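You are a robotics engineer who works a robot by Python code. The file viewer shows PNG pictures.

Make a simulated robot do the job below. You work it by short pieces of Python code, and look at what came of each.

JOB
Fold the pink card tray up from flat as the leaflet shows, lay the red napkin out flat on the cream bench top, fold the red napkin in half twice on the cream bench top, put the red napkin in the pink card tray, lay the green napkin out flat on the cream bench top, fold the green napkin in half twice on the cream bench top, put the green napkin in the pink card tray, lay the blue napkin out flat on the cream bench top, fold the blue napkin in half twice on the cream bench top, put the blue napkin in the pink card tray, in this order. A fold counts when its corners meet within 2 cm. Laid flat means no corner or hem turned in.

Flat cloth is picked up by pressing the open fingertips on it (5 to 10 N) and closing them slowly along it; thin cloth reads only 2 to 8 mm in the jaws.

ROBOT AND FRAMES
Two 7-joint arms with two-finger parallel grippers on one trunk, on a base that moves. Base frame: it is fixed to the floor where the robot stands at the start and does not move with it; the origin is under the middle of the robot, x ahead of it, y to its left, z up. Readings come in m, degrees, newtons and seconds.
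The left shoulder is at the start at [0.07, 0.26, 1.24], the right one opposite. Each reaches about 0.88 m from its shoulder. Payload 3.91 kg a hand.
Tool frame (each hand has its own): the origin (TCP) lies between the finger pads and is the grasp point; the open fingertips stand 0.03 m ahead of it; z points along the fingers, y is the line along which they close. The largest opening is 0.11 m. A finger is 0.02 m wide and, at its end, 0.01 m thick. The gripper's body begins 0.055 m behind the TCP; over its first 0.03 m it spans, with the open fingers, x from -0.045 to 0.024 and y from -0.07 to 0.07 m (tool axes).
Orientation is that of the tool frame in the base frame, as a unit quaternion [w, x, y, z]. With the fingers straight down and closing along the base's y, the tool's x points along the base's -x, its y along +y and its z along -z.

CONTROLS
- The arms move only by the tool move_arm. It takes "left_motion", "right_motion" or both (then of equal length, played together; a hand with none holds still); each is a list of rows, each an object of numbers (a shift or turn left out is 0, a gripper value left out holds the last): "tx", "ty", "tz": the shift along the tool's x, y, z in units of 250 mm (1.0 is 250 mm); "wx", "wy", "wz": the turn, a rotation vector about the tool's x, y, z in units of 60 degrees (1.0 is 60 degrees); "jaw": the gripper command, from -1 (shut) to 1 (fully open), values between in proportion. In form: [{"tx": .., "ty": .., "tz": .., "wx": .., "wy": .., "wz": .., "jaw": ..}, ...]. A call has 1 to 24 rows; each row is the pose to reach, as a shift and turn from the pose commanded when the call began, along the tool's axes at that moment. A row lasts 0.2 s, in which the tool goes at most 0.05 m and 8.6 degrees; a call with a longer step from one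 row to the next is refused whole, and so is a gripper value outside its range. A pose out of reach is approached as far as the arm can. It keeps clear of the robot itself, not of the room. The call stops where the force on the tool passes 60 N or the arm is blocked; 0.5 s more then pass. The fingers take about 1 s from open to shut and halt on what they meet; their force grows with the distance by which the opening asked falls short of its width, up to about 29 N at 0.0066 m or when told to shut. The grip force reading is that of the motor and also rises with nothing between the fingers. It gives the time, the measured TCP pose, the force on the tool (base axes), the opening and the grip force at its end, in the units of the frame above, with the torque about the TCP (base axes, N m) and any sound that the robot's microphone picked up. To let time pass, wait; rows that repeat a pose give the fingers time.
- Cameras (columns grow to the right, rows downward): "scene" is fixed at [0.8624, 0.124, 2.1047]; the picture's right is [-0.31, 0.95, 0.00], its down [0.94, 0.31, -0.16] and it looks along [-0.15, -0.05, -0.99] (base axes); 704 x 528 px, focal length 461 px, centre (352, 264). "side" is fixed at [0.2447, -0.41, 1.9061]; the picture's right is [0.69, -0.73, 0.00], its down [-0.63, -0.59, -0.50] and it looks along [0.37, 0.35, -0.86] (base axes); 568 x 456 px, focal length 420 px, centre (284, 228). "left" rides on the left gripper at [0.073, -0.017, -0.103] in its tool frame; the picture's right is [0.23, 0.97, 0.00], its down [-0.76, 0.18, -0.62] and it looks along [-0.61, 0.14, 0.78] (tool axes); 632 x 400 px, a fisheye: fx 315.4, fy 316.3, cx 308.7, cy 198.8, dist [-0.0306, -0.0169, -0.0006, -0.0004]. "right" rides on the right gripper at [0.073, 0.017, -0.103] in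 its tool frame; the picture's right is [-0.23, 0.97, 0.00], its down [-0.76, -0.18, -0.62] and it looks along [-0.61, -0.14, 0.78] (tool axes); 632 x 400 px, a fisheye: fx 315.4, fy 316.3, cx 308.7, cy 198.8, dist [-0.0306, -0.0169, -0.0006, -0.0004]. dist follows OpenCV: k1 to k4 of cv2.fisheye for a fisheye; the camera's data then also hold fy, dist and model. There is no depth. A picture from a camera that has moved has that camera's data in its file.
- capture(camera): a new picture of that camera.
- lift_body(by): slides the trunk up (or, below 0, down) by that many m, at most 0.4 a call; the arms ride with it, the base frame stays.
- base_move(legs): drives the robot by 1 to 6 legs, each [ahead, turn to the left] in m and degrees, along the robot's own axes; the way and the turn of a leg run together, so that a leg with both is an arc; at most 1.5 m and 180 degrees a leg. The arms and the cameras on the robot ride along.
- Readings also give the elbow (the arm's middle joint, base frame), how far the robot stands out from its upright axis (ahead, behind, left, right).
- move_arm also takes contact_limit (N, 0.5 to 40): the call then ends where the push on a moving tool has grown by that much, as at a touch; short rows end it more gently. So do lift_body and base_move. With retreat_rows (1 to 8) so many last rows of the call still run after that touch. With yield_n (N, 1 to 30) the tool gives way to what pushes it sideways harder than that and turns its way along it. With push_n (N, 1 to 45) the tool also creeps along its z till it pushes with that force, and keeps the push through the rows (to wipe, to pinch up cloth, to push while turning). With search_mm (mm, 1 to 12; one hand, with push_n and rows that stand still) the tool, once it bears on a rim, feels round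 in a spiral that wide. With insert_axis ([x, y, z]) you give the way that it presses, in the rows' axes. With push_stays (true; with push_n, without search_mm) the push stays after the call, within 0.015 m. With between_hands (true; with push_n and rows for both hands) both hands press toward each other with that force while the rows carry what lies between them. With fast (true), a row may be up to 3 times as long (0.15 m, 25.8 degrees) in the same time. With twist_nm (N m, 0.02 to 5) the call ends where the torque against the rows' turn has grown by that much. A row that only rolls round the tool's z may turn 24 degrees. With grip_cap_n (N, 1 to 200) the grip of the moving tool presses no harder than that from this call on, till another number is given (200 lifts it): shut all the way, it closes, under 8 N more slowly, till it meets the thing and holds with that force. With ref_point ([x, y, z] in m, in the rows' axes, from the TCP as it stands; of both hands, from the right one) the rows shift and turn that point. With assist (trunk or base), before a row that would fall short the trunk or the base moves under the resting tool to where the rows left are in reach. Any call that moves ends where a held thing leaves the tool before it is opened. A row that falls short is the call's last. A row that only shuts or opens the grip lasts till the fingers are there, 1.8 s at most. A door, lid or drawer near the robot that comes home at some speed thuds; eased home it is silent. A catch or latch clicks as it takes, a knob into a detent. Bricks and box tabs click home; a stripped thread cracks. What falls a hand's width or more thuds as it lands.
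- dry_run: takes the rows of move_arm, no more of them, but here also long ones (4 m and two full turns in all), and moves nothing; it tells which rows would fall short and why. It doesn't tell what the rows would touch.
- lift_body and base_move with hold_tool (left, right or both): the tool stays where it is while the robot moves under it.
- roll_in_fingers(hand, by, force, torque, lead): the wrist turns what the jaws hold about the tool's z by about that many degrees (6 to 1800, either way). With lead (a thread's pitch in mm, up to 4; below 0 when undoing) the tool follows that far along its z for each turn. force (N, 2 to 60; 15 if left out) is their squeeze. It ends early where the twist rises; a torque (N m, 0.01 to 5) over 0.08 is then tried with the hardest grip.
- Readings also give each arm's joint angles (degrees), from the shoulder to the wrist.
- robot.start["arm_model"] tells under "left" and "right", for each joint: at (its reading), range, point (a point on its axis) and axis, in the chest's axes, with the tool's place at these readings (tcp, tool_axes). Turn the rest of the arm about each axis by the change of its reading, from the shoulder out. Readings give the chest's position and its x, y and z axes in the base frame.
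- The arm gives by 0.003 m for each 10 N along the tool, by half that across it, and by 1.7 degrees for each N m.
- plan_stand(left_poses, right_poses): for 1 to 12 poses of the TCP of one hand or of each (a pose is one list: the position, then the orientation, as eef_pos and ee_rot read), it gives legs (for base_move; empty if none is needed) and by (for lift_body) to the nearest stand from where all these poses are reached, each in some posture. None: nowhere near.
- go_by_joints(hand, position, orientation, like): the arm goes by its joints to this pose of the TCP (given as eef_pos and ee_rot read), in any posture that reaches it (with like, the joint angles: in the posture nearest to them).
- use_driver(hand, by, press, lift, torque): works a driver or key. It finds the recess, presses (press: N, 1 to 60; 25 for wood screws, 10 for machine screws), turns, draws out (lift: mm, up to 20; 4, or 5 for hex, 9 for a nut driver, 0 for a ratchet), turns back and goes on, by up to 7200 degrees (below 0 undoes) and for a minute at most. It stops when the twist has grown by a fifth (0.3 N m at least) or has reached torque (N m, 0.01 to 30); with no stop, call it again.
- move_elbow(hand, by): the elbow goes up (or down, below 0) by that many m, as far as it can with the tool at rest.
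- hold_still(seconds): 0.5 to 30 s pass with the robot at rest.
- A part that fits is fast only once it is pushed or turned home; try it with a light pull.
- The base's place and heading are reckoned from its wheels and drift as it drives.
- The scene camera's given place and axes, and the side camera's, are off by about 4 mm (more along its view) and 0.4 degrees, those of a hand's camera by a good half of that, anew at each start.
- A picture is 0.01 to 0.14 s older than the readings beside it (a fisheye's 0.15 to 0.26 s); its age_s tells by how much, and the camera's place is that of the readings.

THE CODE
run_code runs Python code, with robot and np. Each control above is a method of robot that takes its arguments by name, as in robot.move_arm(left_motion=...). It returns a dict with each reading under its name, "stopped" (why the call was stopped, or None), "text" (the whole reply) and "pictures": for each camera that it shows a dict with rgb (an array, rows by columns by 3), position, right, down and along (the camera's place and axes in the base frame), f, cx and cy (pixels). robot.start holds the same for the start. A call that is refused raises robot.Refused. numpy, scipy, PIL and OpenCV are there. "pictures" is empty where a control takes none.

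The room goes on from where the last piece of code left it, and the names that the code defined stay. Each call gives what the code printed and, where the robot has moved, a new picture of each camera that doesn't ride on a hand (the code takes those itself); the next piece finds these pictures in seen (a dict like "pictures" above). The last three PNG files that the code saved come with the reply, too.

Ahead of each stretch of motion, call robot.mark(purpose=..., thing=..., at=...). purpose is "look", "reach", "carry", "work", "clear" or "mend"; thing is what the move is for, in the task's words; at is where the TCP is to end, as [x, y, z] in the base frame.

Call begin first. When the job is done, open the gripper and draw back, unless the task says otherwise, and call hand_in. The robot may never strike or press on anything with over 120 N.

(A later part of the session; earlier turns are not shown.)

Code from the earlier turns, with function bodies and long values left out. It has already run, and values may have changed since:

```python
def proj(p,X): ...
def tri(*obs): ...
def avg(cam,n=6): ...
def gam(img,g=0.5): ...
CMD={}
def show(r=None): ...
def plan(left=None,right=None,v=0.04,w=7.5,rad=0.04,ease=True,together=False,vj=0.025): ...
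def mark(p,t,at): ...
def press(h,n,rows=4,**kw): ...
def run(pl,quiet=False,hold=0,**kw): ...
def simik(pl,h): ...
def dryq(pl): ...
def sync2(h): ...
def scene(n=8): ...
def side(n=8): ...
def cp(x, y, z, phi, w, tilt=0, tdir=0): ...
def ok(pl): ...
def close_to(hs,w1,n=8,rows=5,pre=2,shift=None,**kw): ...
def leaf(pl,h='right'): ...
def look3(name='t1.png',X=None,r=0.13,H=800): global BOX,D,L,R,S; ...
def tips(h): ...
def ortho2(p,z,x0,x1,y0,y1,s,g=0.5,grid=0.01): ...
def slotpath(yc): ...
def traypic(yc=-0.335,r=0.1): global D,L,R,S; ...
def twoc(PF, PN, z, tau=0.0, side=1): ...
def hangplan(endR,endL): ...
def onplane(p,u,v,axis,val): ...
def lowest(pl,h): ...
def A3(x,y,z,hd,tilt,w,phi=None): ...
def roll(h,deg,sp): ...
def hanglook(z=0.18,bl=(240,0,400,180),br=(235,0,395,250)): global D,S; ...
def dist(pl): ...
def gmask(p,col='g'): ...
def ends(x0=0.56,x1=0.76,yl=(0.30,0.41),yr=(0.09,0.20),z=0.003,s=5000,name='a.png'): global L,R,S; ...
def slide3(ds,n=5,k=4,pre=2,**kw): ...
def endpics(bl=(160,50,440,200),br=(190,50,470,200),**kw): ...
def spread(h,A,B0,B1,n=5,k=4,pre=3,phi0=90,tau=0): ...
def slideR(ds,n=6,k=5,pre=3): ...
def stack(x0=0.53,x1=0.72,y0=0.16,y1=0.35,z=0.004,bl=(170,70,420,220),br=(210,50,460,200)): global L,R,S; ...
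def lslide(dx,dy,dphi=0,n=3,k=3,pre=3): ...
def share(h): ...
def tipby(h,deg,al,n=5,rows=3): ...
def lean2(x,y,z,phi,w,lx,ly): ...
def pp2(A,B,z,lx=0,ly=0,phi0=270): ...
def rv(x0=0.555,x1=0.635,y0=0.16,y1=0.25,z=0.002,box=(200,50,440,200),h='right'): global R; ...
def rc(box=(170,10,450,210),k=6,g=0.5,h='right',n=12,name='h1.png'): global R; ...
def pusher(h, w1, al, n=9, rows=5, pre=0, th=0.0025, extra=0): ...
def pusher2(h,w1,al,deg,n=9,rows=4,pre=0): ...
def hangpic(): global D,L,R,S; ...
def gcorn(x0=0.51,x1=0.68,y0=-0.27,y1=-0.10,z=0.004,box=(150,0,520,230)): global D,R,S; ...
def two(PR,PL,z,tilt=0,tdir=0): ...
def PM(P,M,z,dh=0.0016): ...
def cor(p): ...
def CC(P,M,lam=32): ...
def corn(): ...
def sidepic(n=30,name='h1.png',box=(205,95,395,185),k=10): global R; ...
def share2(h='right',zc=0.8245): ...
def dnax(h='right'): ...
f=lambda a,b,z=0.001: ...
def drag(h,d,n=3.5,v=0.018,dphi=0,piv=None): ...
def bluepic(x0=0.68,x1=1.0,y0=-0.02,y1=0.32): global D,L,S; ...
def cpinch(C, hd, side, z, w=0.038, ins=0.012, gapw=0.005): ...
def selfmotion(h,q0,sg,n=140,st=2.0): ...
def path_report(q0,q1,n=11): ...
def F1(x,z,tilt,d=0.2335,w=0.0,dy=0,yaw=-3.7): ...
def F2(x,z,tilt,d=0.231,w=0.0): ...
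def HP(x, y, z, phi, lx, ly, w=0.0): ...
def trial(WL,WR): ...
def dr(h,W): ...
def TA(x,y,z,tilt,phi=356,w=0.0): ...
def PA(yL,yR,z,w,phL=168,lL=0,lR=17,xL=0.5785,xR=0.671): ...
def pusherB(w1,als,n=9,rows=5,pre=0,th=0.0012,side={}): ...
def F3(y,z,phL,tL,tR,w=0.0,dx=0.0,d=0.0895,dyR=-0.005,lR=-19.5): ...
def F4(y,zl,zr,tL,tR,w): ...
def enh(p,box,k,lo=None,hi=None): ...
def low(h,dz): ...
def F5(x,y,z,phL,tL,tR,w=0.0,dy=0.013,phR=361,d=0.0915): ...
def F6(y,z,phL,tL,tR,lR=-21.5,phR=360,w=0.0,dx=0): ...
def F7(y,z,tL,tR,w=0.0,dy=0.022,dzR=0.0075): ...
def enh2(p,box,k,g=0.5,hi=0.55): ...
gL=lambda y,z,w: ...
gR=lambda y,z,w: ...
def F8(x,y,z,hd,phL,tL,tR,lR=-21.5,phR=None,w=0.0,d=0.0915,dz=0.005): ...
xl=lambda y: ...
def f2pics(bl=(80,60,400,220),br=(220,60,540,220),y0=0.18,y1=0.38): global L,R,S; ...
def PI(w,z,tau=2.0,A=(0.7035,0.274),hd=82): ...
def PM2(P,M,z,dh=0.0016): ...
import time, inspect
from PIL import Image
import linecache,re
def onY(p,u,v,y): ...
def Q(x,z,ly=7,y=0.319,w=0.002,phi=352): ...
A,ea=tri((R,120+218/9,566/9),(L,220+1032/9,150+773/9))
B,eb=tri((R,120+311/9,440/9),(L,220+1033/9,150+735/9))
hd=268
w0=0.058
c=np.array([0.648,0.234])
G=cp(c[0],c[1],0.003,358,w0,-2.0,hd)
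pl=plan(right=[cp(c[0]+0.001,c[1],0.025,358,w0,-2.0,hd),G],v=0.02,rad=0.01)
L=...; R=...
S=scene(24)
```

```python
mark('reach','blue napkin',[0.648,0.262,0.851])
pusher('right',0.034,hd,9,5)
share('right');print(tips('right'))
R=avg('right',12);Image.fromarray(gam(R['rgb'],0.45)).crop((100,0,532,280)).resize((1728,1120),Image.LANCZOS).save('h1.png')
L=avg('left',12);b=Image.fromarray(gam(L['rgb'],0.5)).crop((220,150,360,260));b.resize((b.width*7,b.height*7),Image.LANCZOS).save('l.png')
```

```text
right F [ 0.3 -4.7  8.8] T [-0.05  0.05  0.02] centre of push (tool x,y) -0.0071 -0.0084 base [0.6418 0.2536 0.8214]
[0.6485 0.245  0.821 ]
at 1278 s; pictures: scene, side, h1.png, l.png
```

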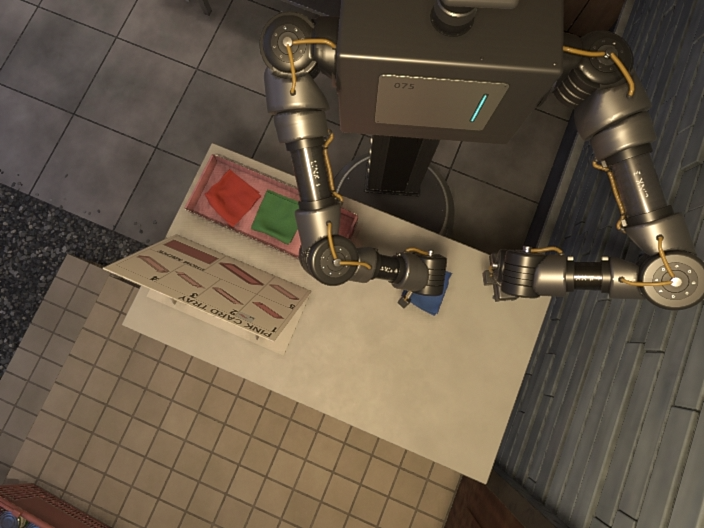

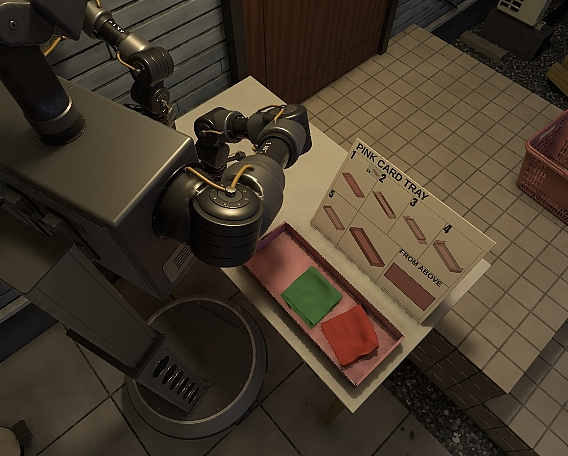

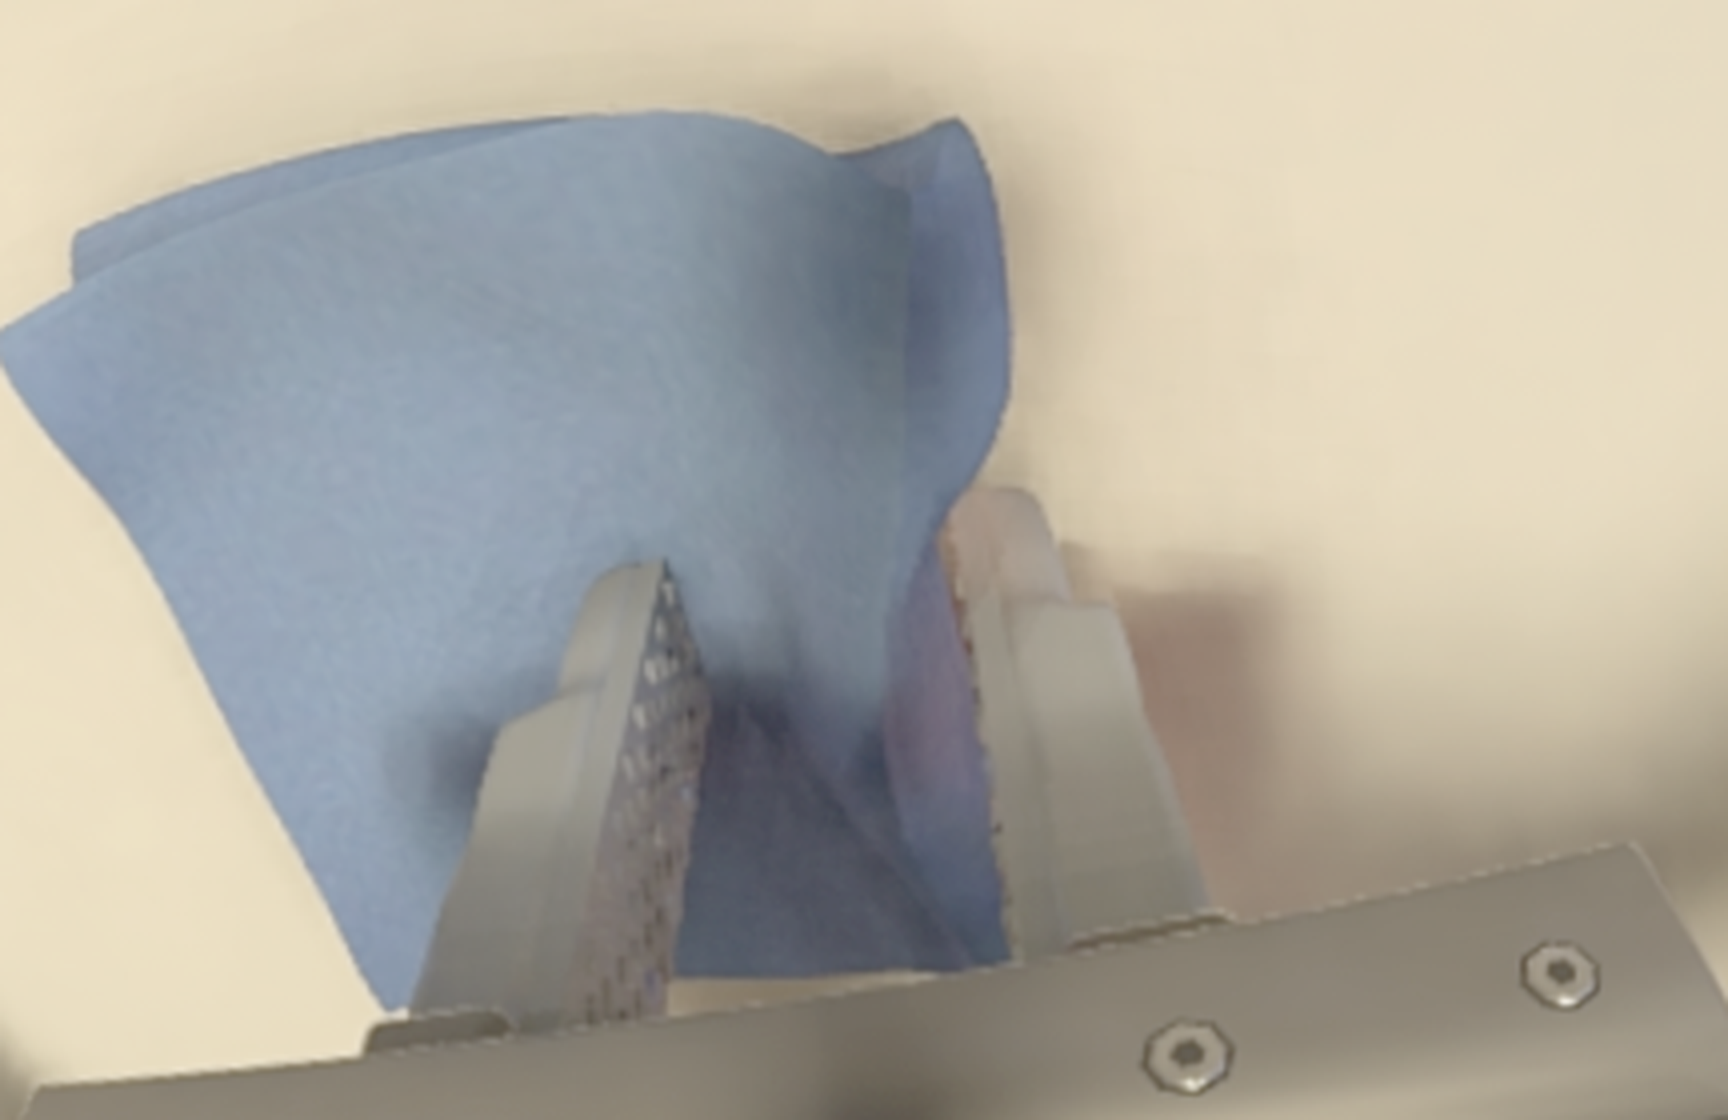

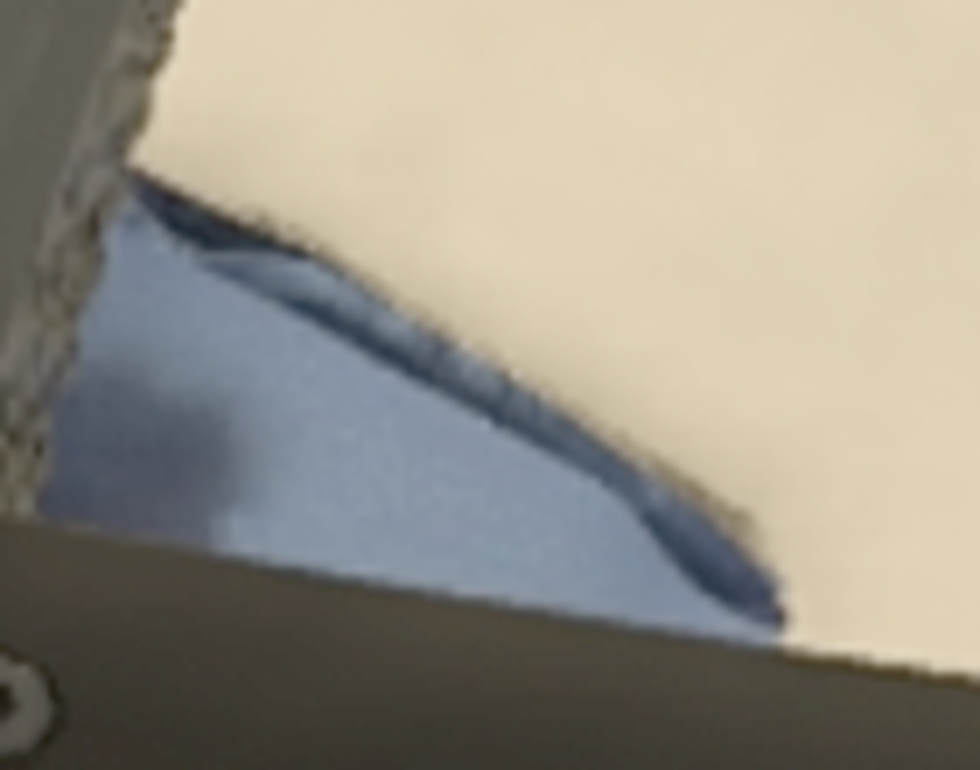

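```python
pusher2('right',0.019,hd,2.2,9,4)
share('right');print(tips('right'))
R=avg('right',12);Image.fromarray(gam(R['rgb'],0.45)).crop((100,0,532,280)).resize((1728,1120),Image.LANCZOS).save('h1.png')
```

```text
right F [-1.3 -4.1  8.9] T [-0.17  0.04  0.02] centre of push (tool x,y) -0.0 0.0076 base [0.648  0.2445 0.8208]
[0.6483 0.252  0.8214]
at 1279 s; pictures: scene, side, h1.png
```

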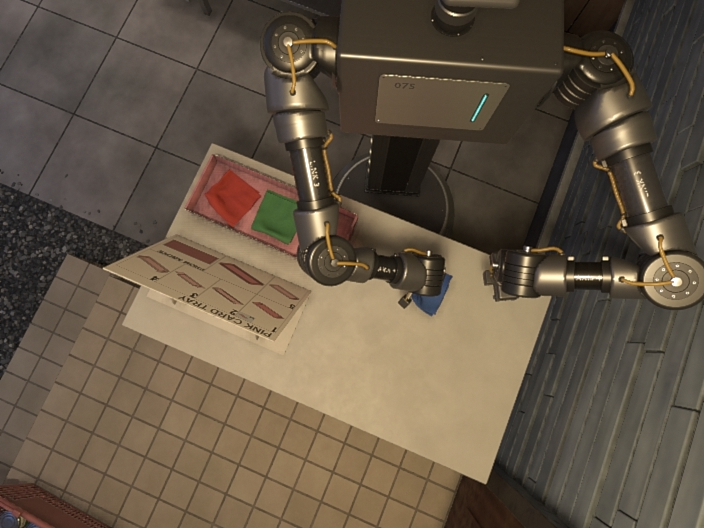

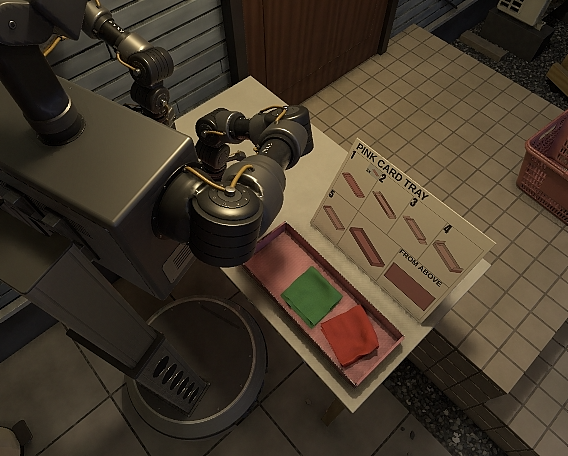

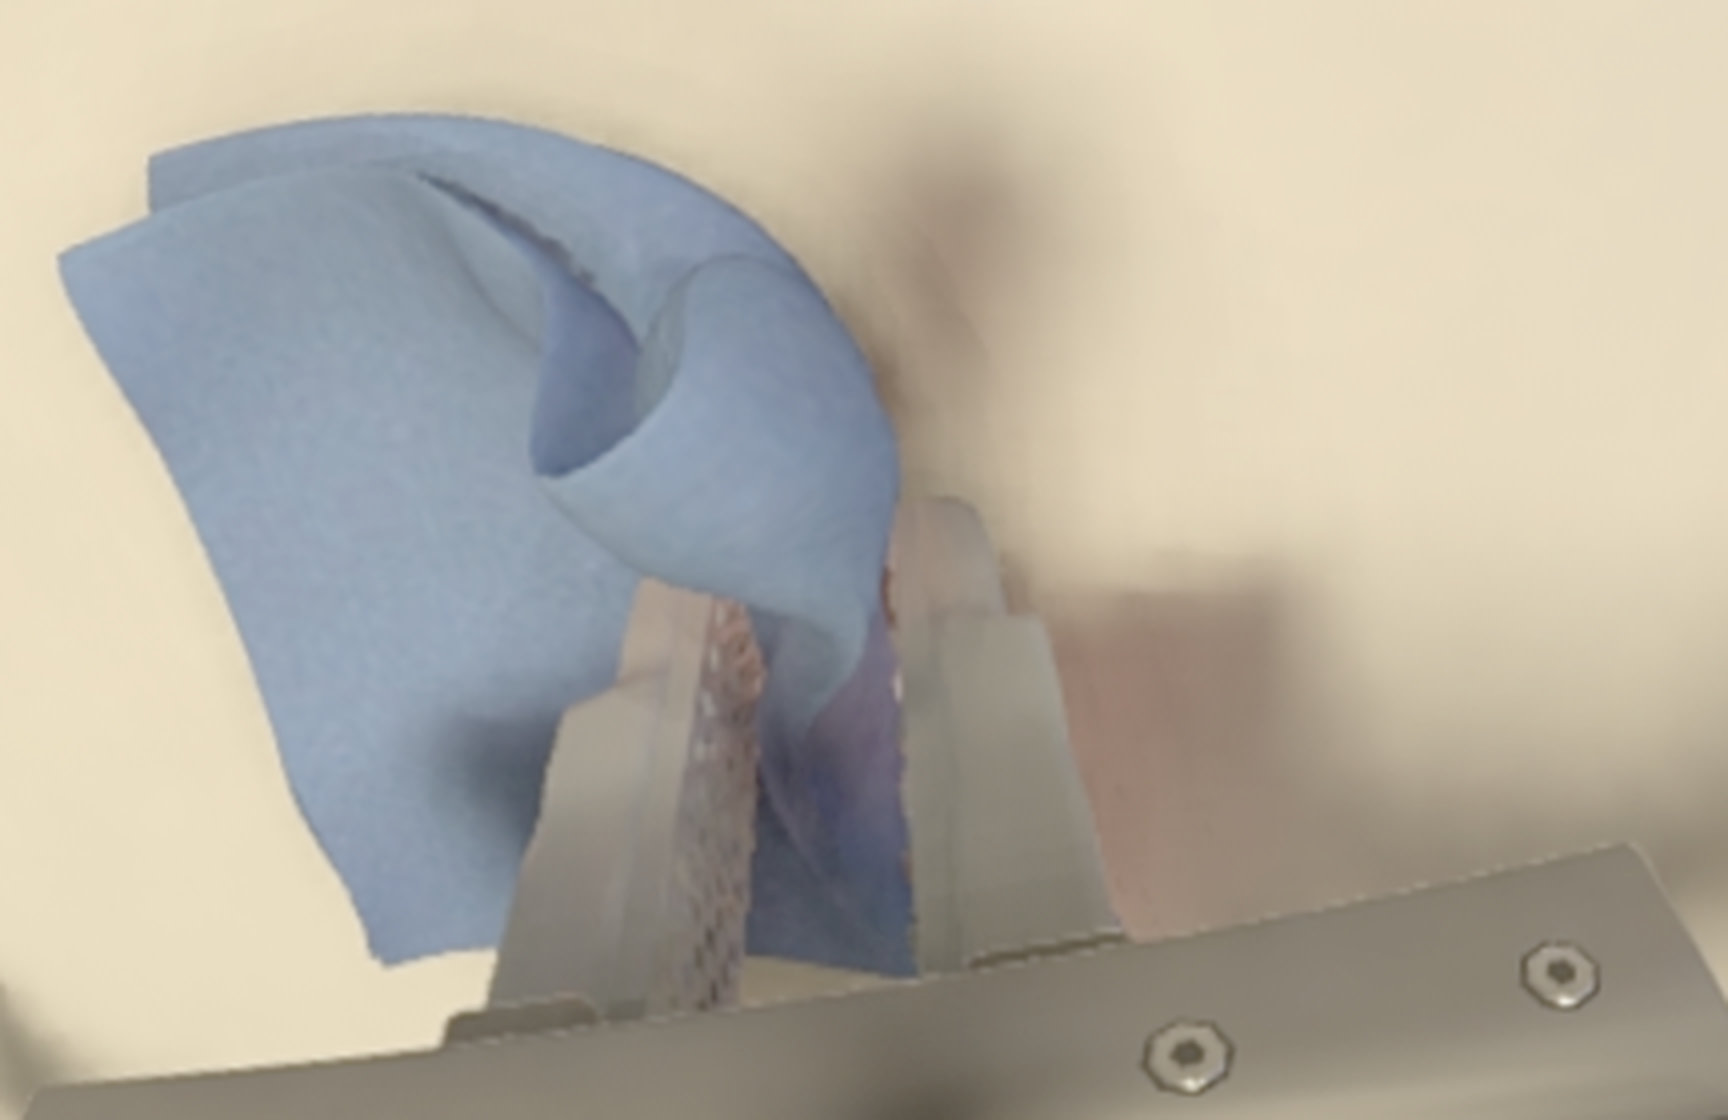

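```python
CMD['right'][2]=0.019
close_to('right',0.0,7,4,pre=1)
show();share('right');print(tips('right'))
R=avg('right',12);Image.fromarray(gam(R['rgb'],0.45)).crop((100,0,532,280)).resize((1728,1120),Image.LANCZOS).save('h1.png')
S=scene(12)
ortho2(S,0.003,0.55,0.76,0.18,0.38,5000,0.6,0.01).save('c.png')
```

```text
t 1281.2 stopped None {}
left [0.6091 0.4218 0.9668] z [-0.006  0.11  -0.994] phi 112.4 F [-0.5, -0.7, 0.2] w 0.0601 g 0.1 
    q [85.8, 27.9, -117.5, 122.0, -72.9, -19.3, 102.1] el [0.592, 0.6053, 1.3285]
right [0.6485 0.2513 0.8522] z [ 0.007  0.096 -0.995] phi -1.7 F [0.0, 1.5, 7.7] w 0.0029 g 28.7 
    q [66.7, -7.3, -112.7, 81.0, -61.3, -21.3, 12.3] el [0.7217, 0.0244, 1.2109]
right F [0.  1.5 7.7] T [ 0.11  0.02 -0.02] centre of push (tool x,y) -0.0028 -0.0056 base [0.6461 0.2599 0.8229]
[0.6487 0.2542 0.8223]
at 1281 s; pictures: scene, side, h1.png, c.png
```

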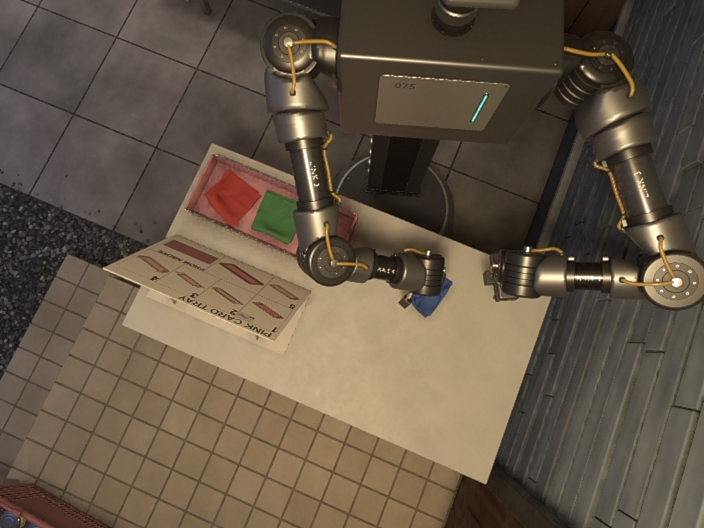

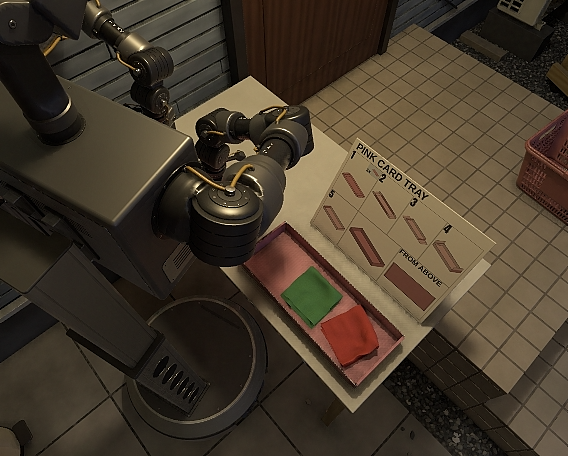

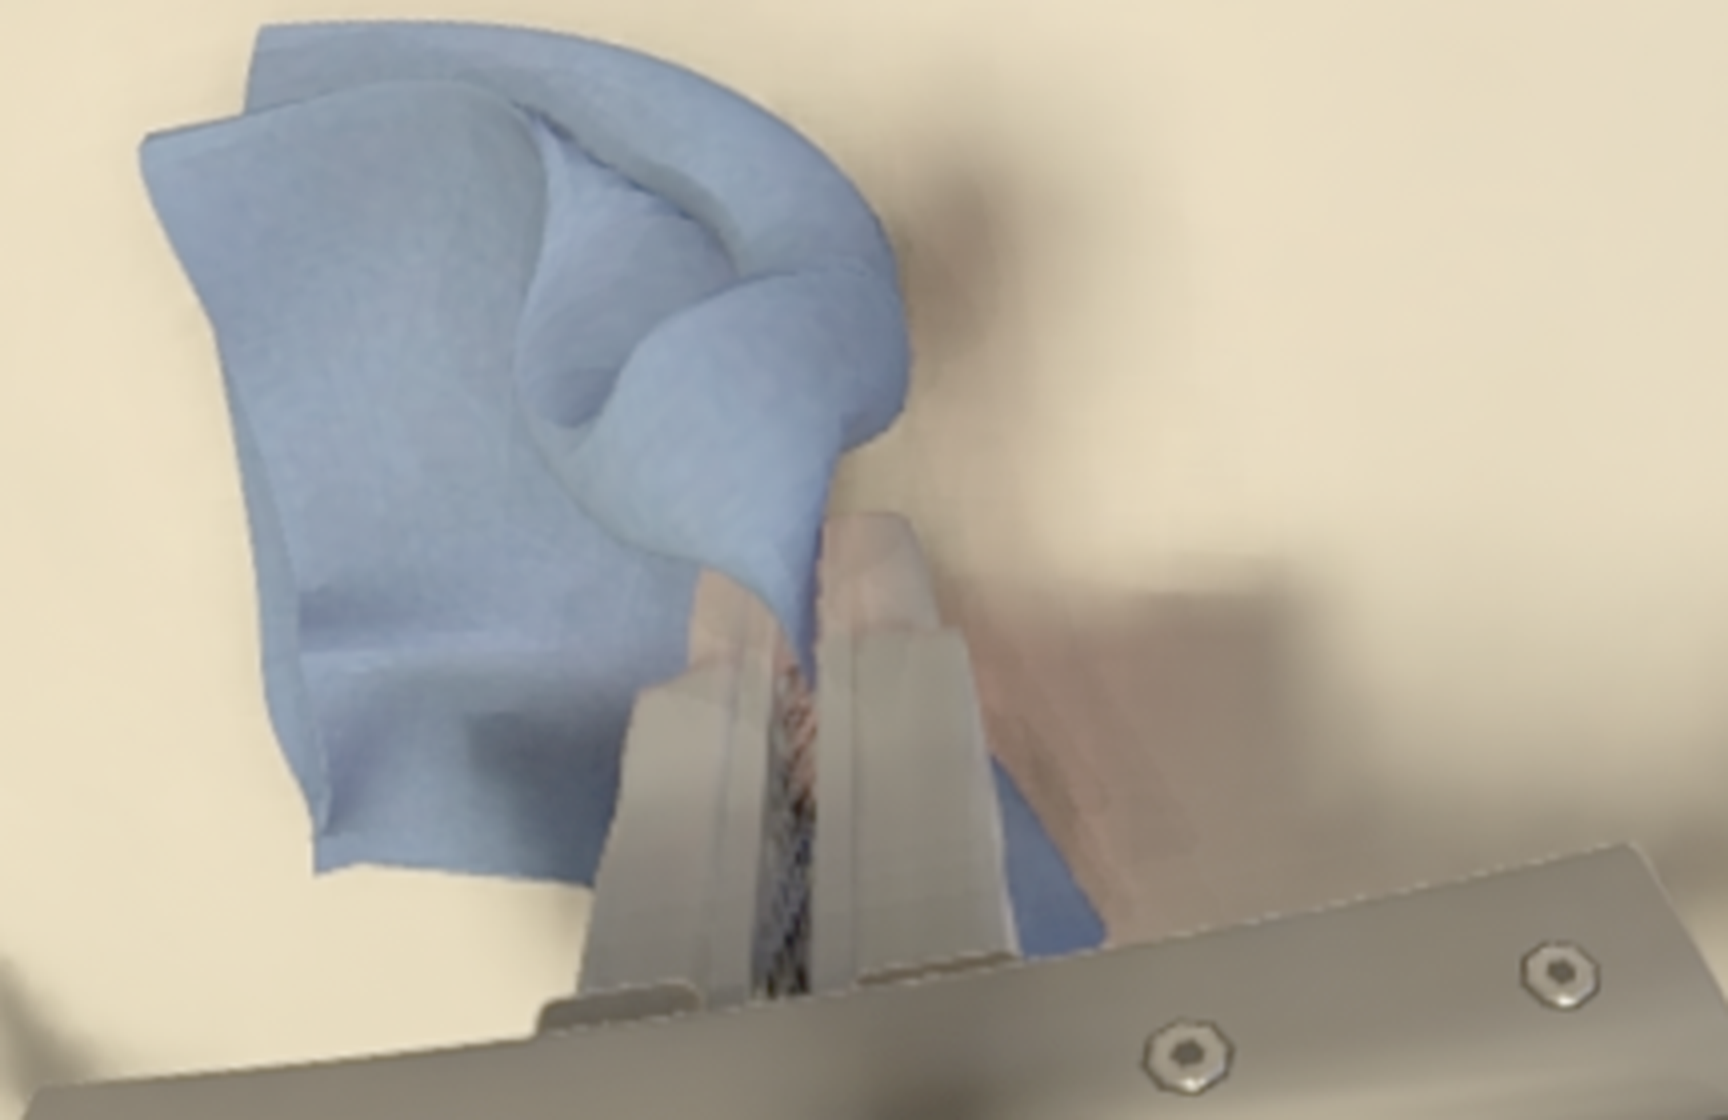

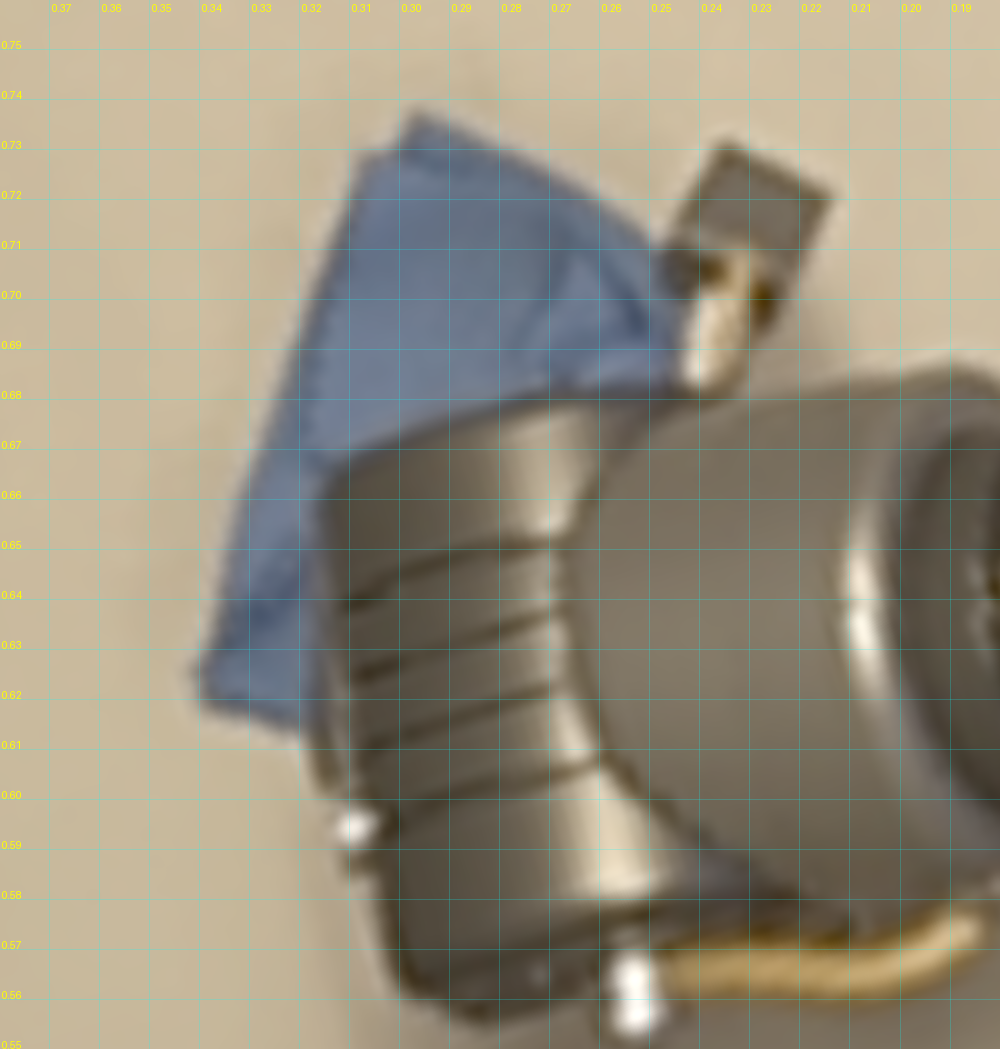

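```python
sync2('right');CMD['right'][2]=0.0
mark('carry','blue napkin',[0.60,-0.085,0.86])
pl=plan(right=[TA(0.647,0.248,0.02,-6,358),TA(0.640,0.222,0.05,-10,358)],v=0.015,rad=0.01)
if ok(pl):
    run(pl)
    R=avg('right',12);Image.fromarray(gam(R['rgb'],0.45)).crop((100,0,532,280)).resize((1728,1120),Image.LANCZOS).save('h1.png')
    L=avg('left',12);b=Image.fromarray(gam(L['rgb'],0.5)).crop((220,150,360,260));b.resize((b.width*7,b.height*7),Image.LANCZOS).save('l.png')
    S=scene(12)
    ortho2(S,0.003,0.55,0.76,0.16,0.36,5000,0.6,0.01).save('c.png')
```

```text
t 1282.9 stopped None {}
left [0.6096 0.4218 0.9666] z [-0.006  0.11  -0.994] phi 112.4 F [-0.2, -0.3, 0.0] w 0.0601 g 0.0 
    q [85.8, 27.9, -117.5, 122.0, -72.9, -19.3, 102.1] el [0.592, 0.6053, 1.3285]
right [0.6389 0.2159 0.8988] z [-0.001  0.171 -0.985] phi -2.3 F [0.8, 0.4, -0.3] w 0.0027 g 28.9 
    q [70.2, 1.1, -109.2, 99.2, -63.7, -26.0, 20.0] el [0.7532, -0.0258, 1.2333]
at 1283 s; pictures: scene, side, h1.png, l.png, c.png
```

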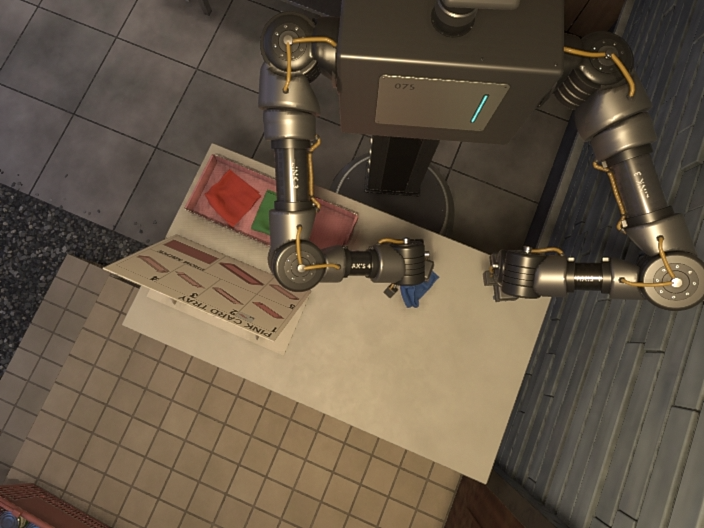

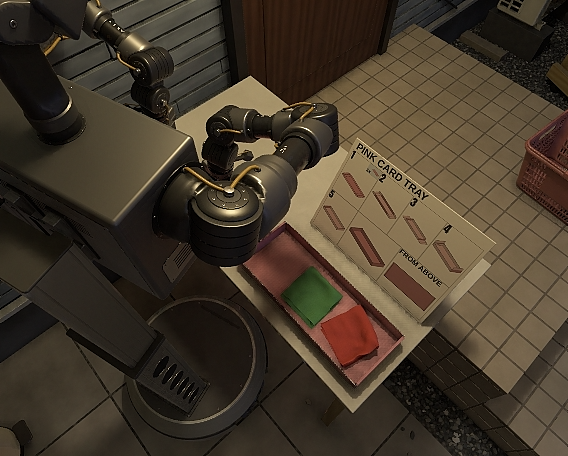

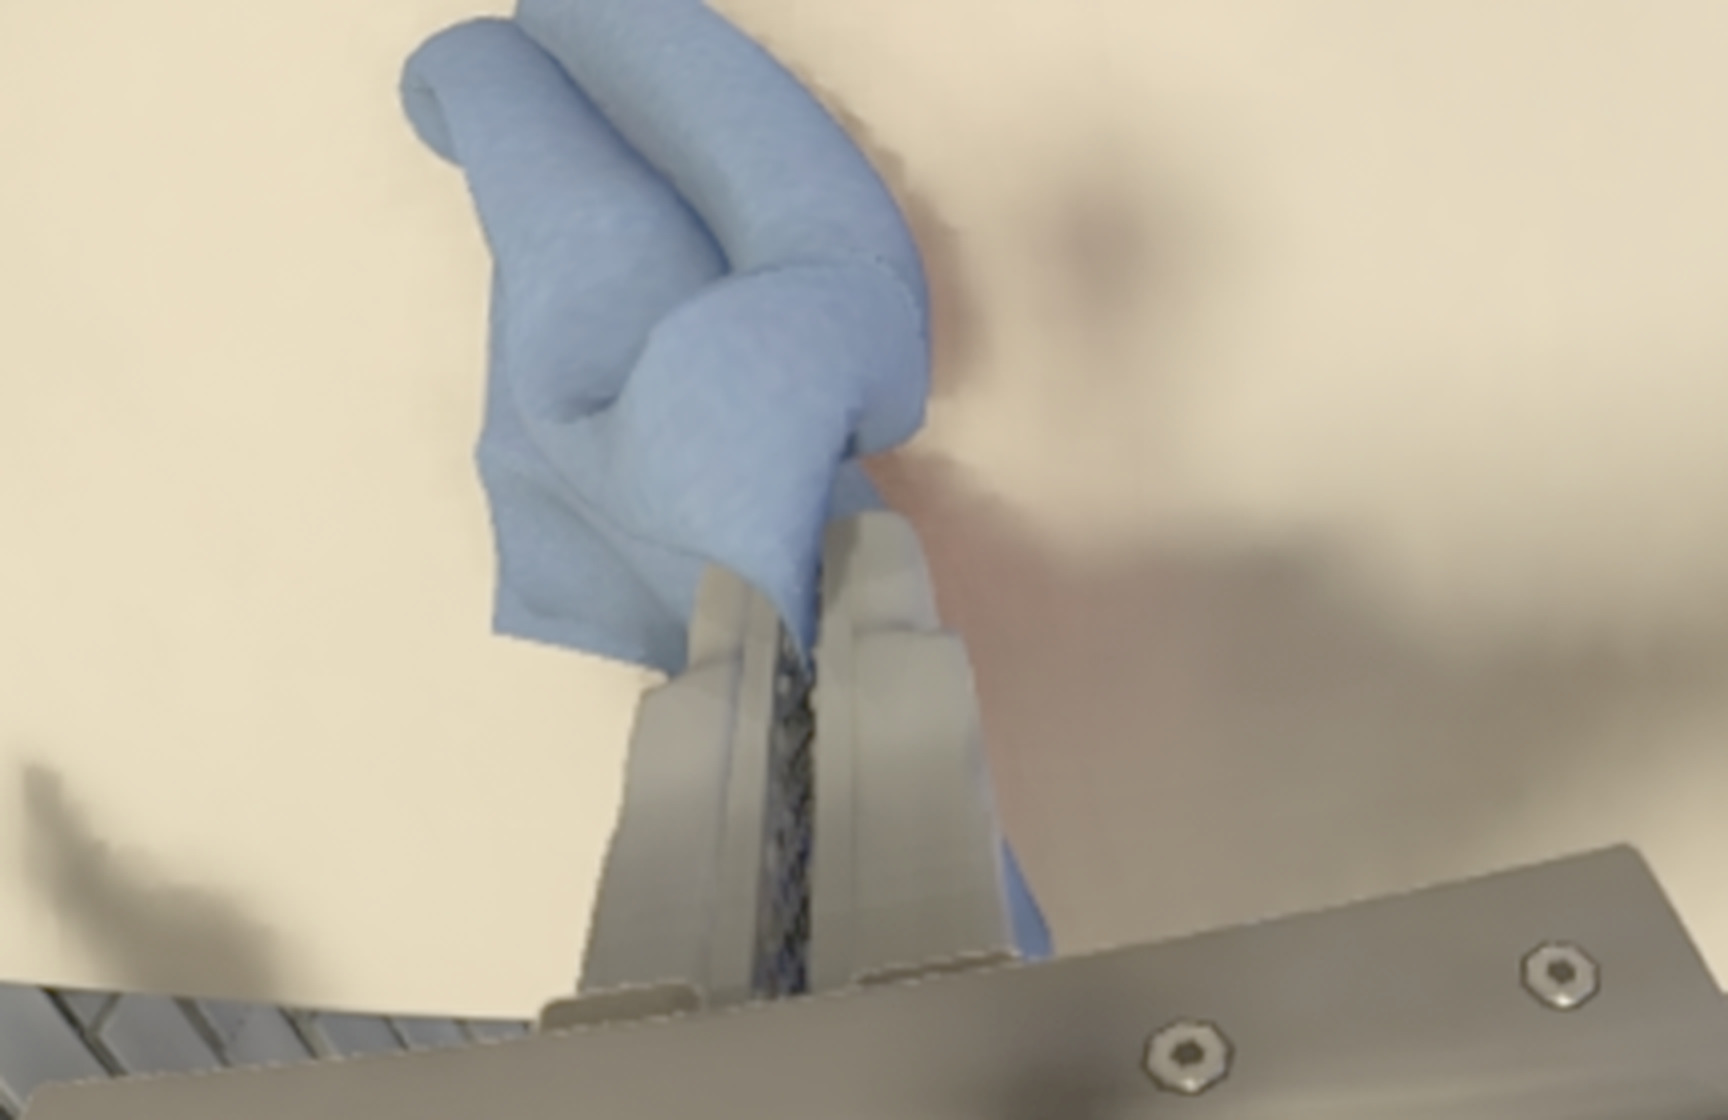

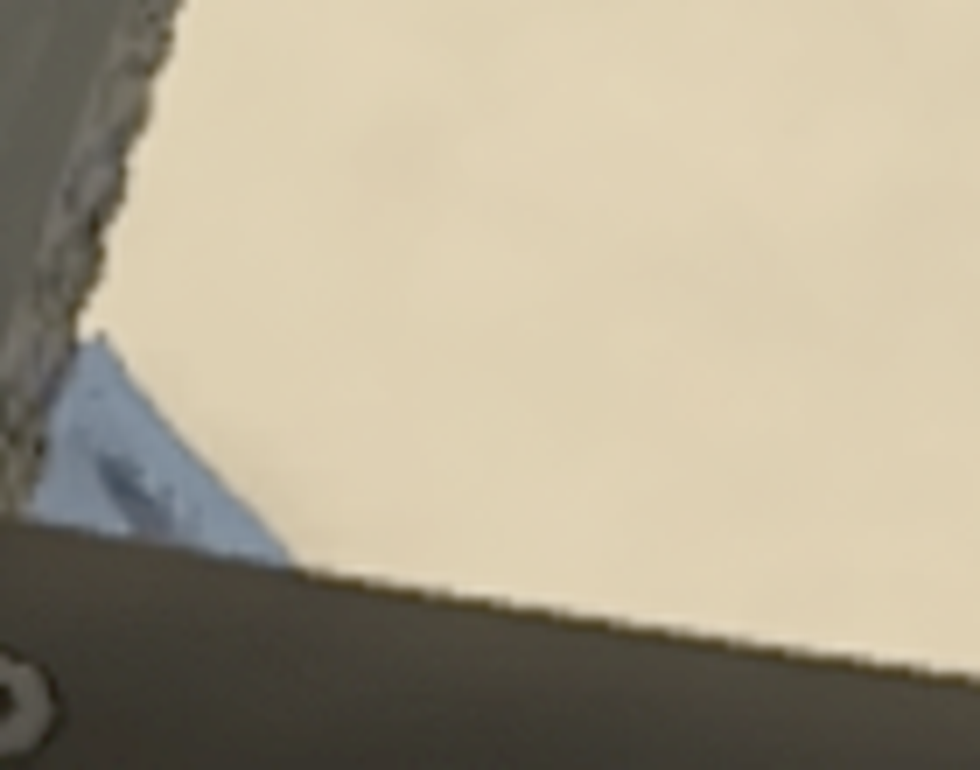

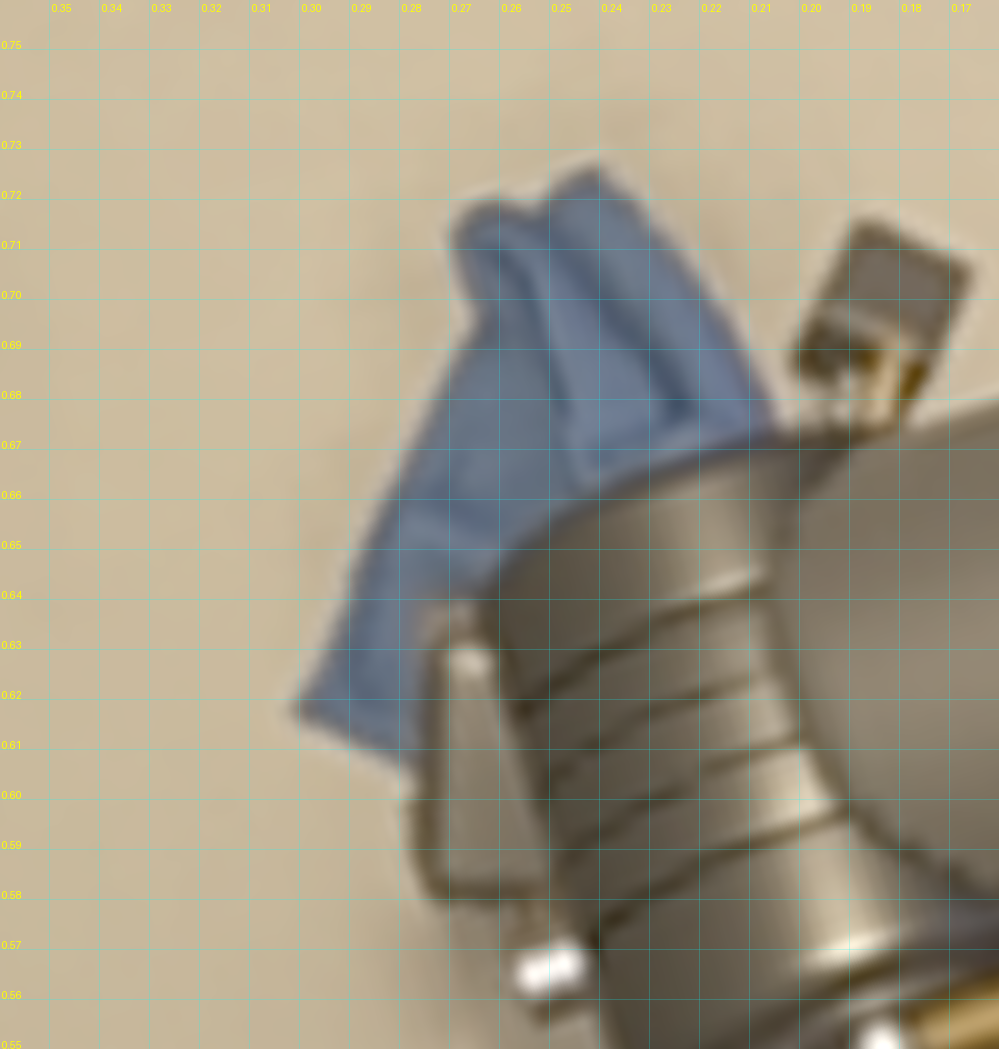

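```python
Wa=[TA(0.625,0.17,0.10,-16,368),TA(0.61,0.085,0.128,-24,374)]
Wb=[TA(0.603,0.02,0.11,-28,375),TA(0.60,-0.02,0.07,-28,375),TA(0.598,-0.055,0.03,-20,375),TA(0.597,-0.078,0.009,-8,375)]
pl=plan(right=Wa+Wb,v=0.025,w=6,rad=0.02)
print(len(pl['right']),dryq(pl),leaf(pl),simik(pl,'right')[1])
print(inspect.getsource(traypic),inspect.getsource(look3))
```

```text
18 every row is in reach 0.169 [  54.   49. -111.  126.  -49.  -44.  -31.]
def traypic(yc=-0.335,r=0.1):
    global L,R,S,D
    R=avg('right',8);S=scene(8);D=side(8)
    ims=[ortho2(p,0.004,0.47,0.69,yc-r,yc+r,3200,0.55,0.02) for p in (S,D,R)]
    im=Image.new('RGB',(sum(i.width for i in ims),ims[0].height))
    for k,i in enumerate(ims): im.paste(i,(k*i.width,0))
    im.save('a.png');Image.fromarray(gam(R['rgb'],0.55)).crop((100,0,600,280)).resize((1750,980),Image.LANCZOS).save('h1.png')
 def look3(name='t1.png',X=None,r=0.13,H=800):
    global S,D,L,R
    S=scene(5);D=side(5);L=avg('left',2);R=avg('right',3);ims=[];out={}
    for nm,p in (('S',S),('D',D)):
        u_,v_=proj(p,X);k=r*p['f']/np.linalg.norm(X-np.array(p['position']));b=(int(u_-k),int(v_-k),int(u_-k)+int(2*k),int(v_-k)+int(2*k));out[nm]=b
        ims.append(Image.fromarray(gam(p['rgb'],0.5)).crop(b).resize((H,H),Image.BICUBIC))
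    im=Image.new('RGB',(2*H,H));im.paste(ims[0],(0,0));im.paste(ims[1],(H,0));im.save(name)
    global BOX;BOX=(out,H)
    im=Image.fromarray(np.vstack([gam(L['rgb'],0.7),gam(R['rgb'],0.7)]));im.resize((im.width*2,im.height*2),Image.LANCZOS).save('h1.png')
at 1283 s; pictures: scene, side
```

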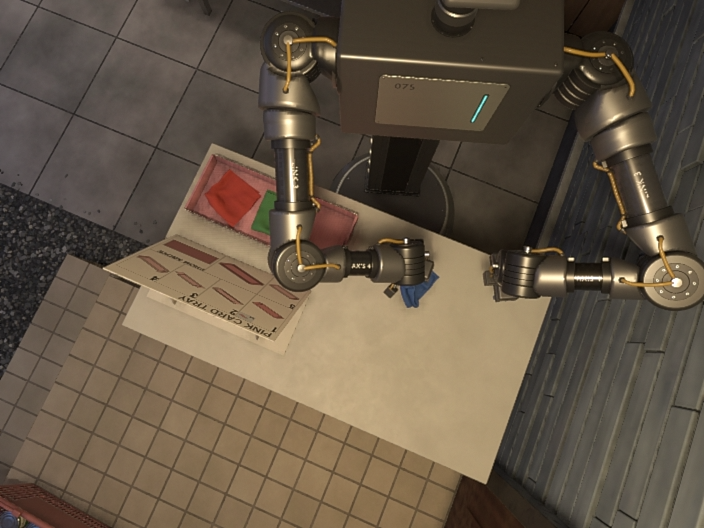

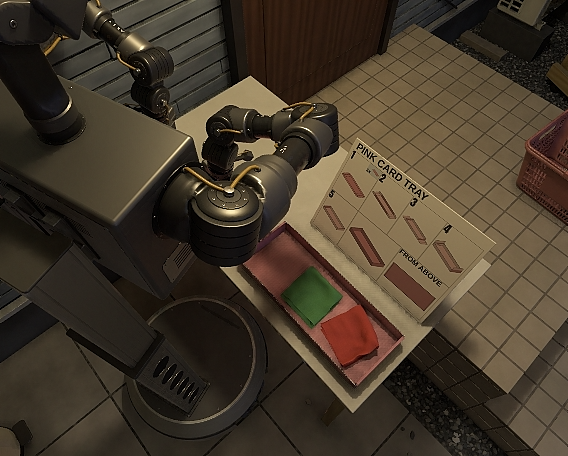

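```python
Wa=[TA(0.626,0.165,0.075,-17,367),TA(0.612,0.095,0.10,-26,372)]
pl=plan(right=Wa,v=0.024,w=6,rad=0.02)
if ok(pl):
    run(pl)
    R=avg('right',12);Image.fromarray(gam(R['rgb'],0.5)).crop((100,0,532,280)).resize((1728,1120),Image.LANCZOS).save('h1.png')
    S=scene(12);D=side(12)
    ortho2(S,0.04,0.50,0.74,0.0,0.24,4500,0.6,0.01).save('c.png')
    u,v=proj(D,tips('right')+[0,0.01,-0.05])
    Image.fromarray(gam(D['rgb'],0.42)).crop((int(u-55),int(v-55),int(u+55),int(v+55))).resize((1100,1100),Image.BICUBIC).save('t1.png')
```

```text
t 1285.0 stopped None {}
left [0.6096 0.422  0.9665] z [-0.006  0.11  -0.994] phi 112.4 F [0.7, 0.4, -0.1] w 0.0601 g 0.1 
    q [86.0, 27.9, -117.5, 122.2, -73.0, -19.2, 102.3] el [0.592, 0.6053, 1.3285]
right [0.6114 0.0817 0.9461] z [-0.     0.433 -0.901] phi 10.3 F [-0.2, 0.6, -0.2] w 0.0027 g 29.0 
    q [67.4, 32.6, -109.9, 131.9, -46.4, -41.3, -9.2] el [0.7501, -0.2318, 1.2263]
at 1285 s; pictures: scene, side, h1.png, c.png, t1.png
```

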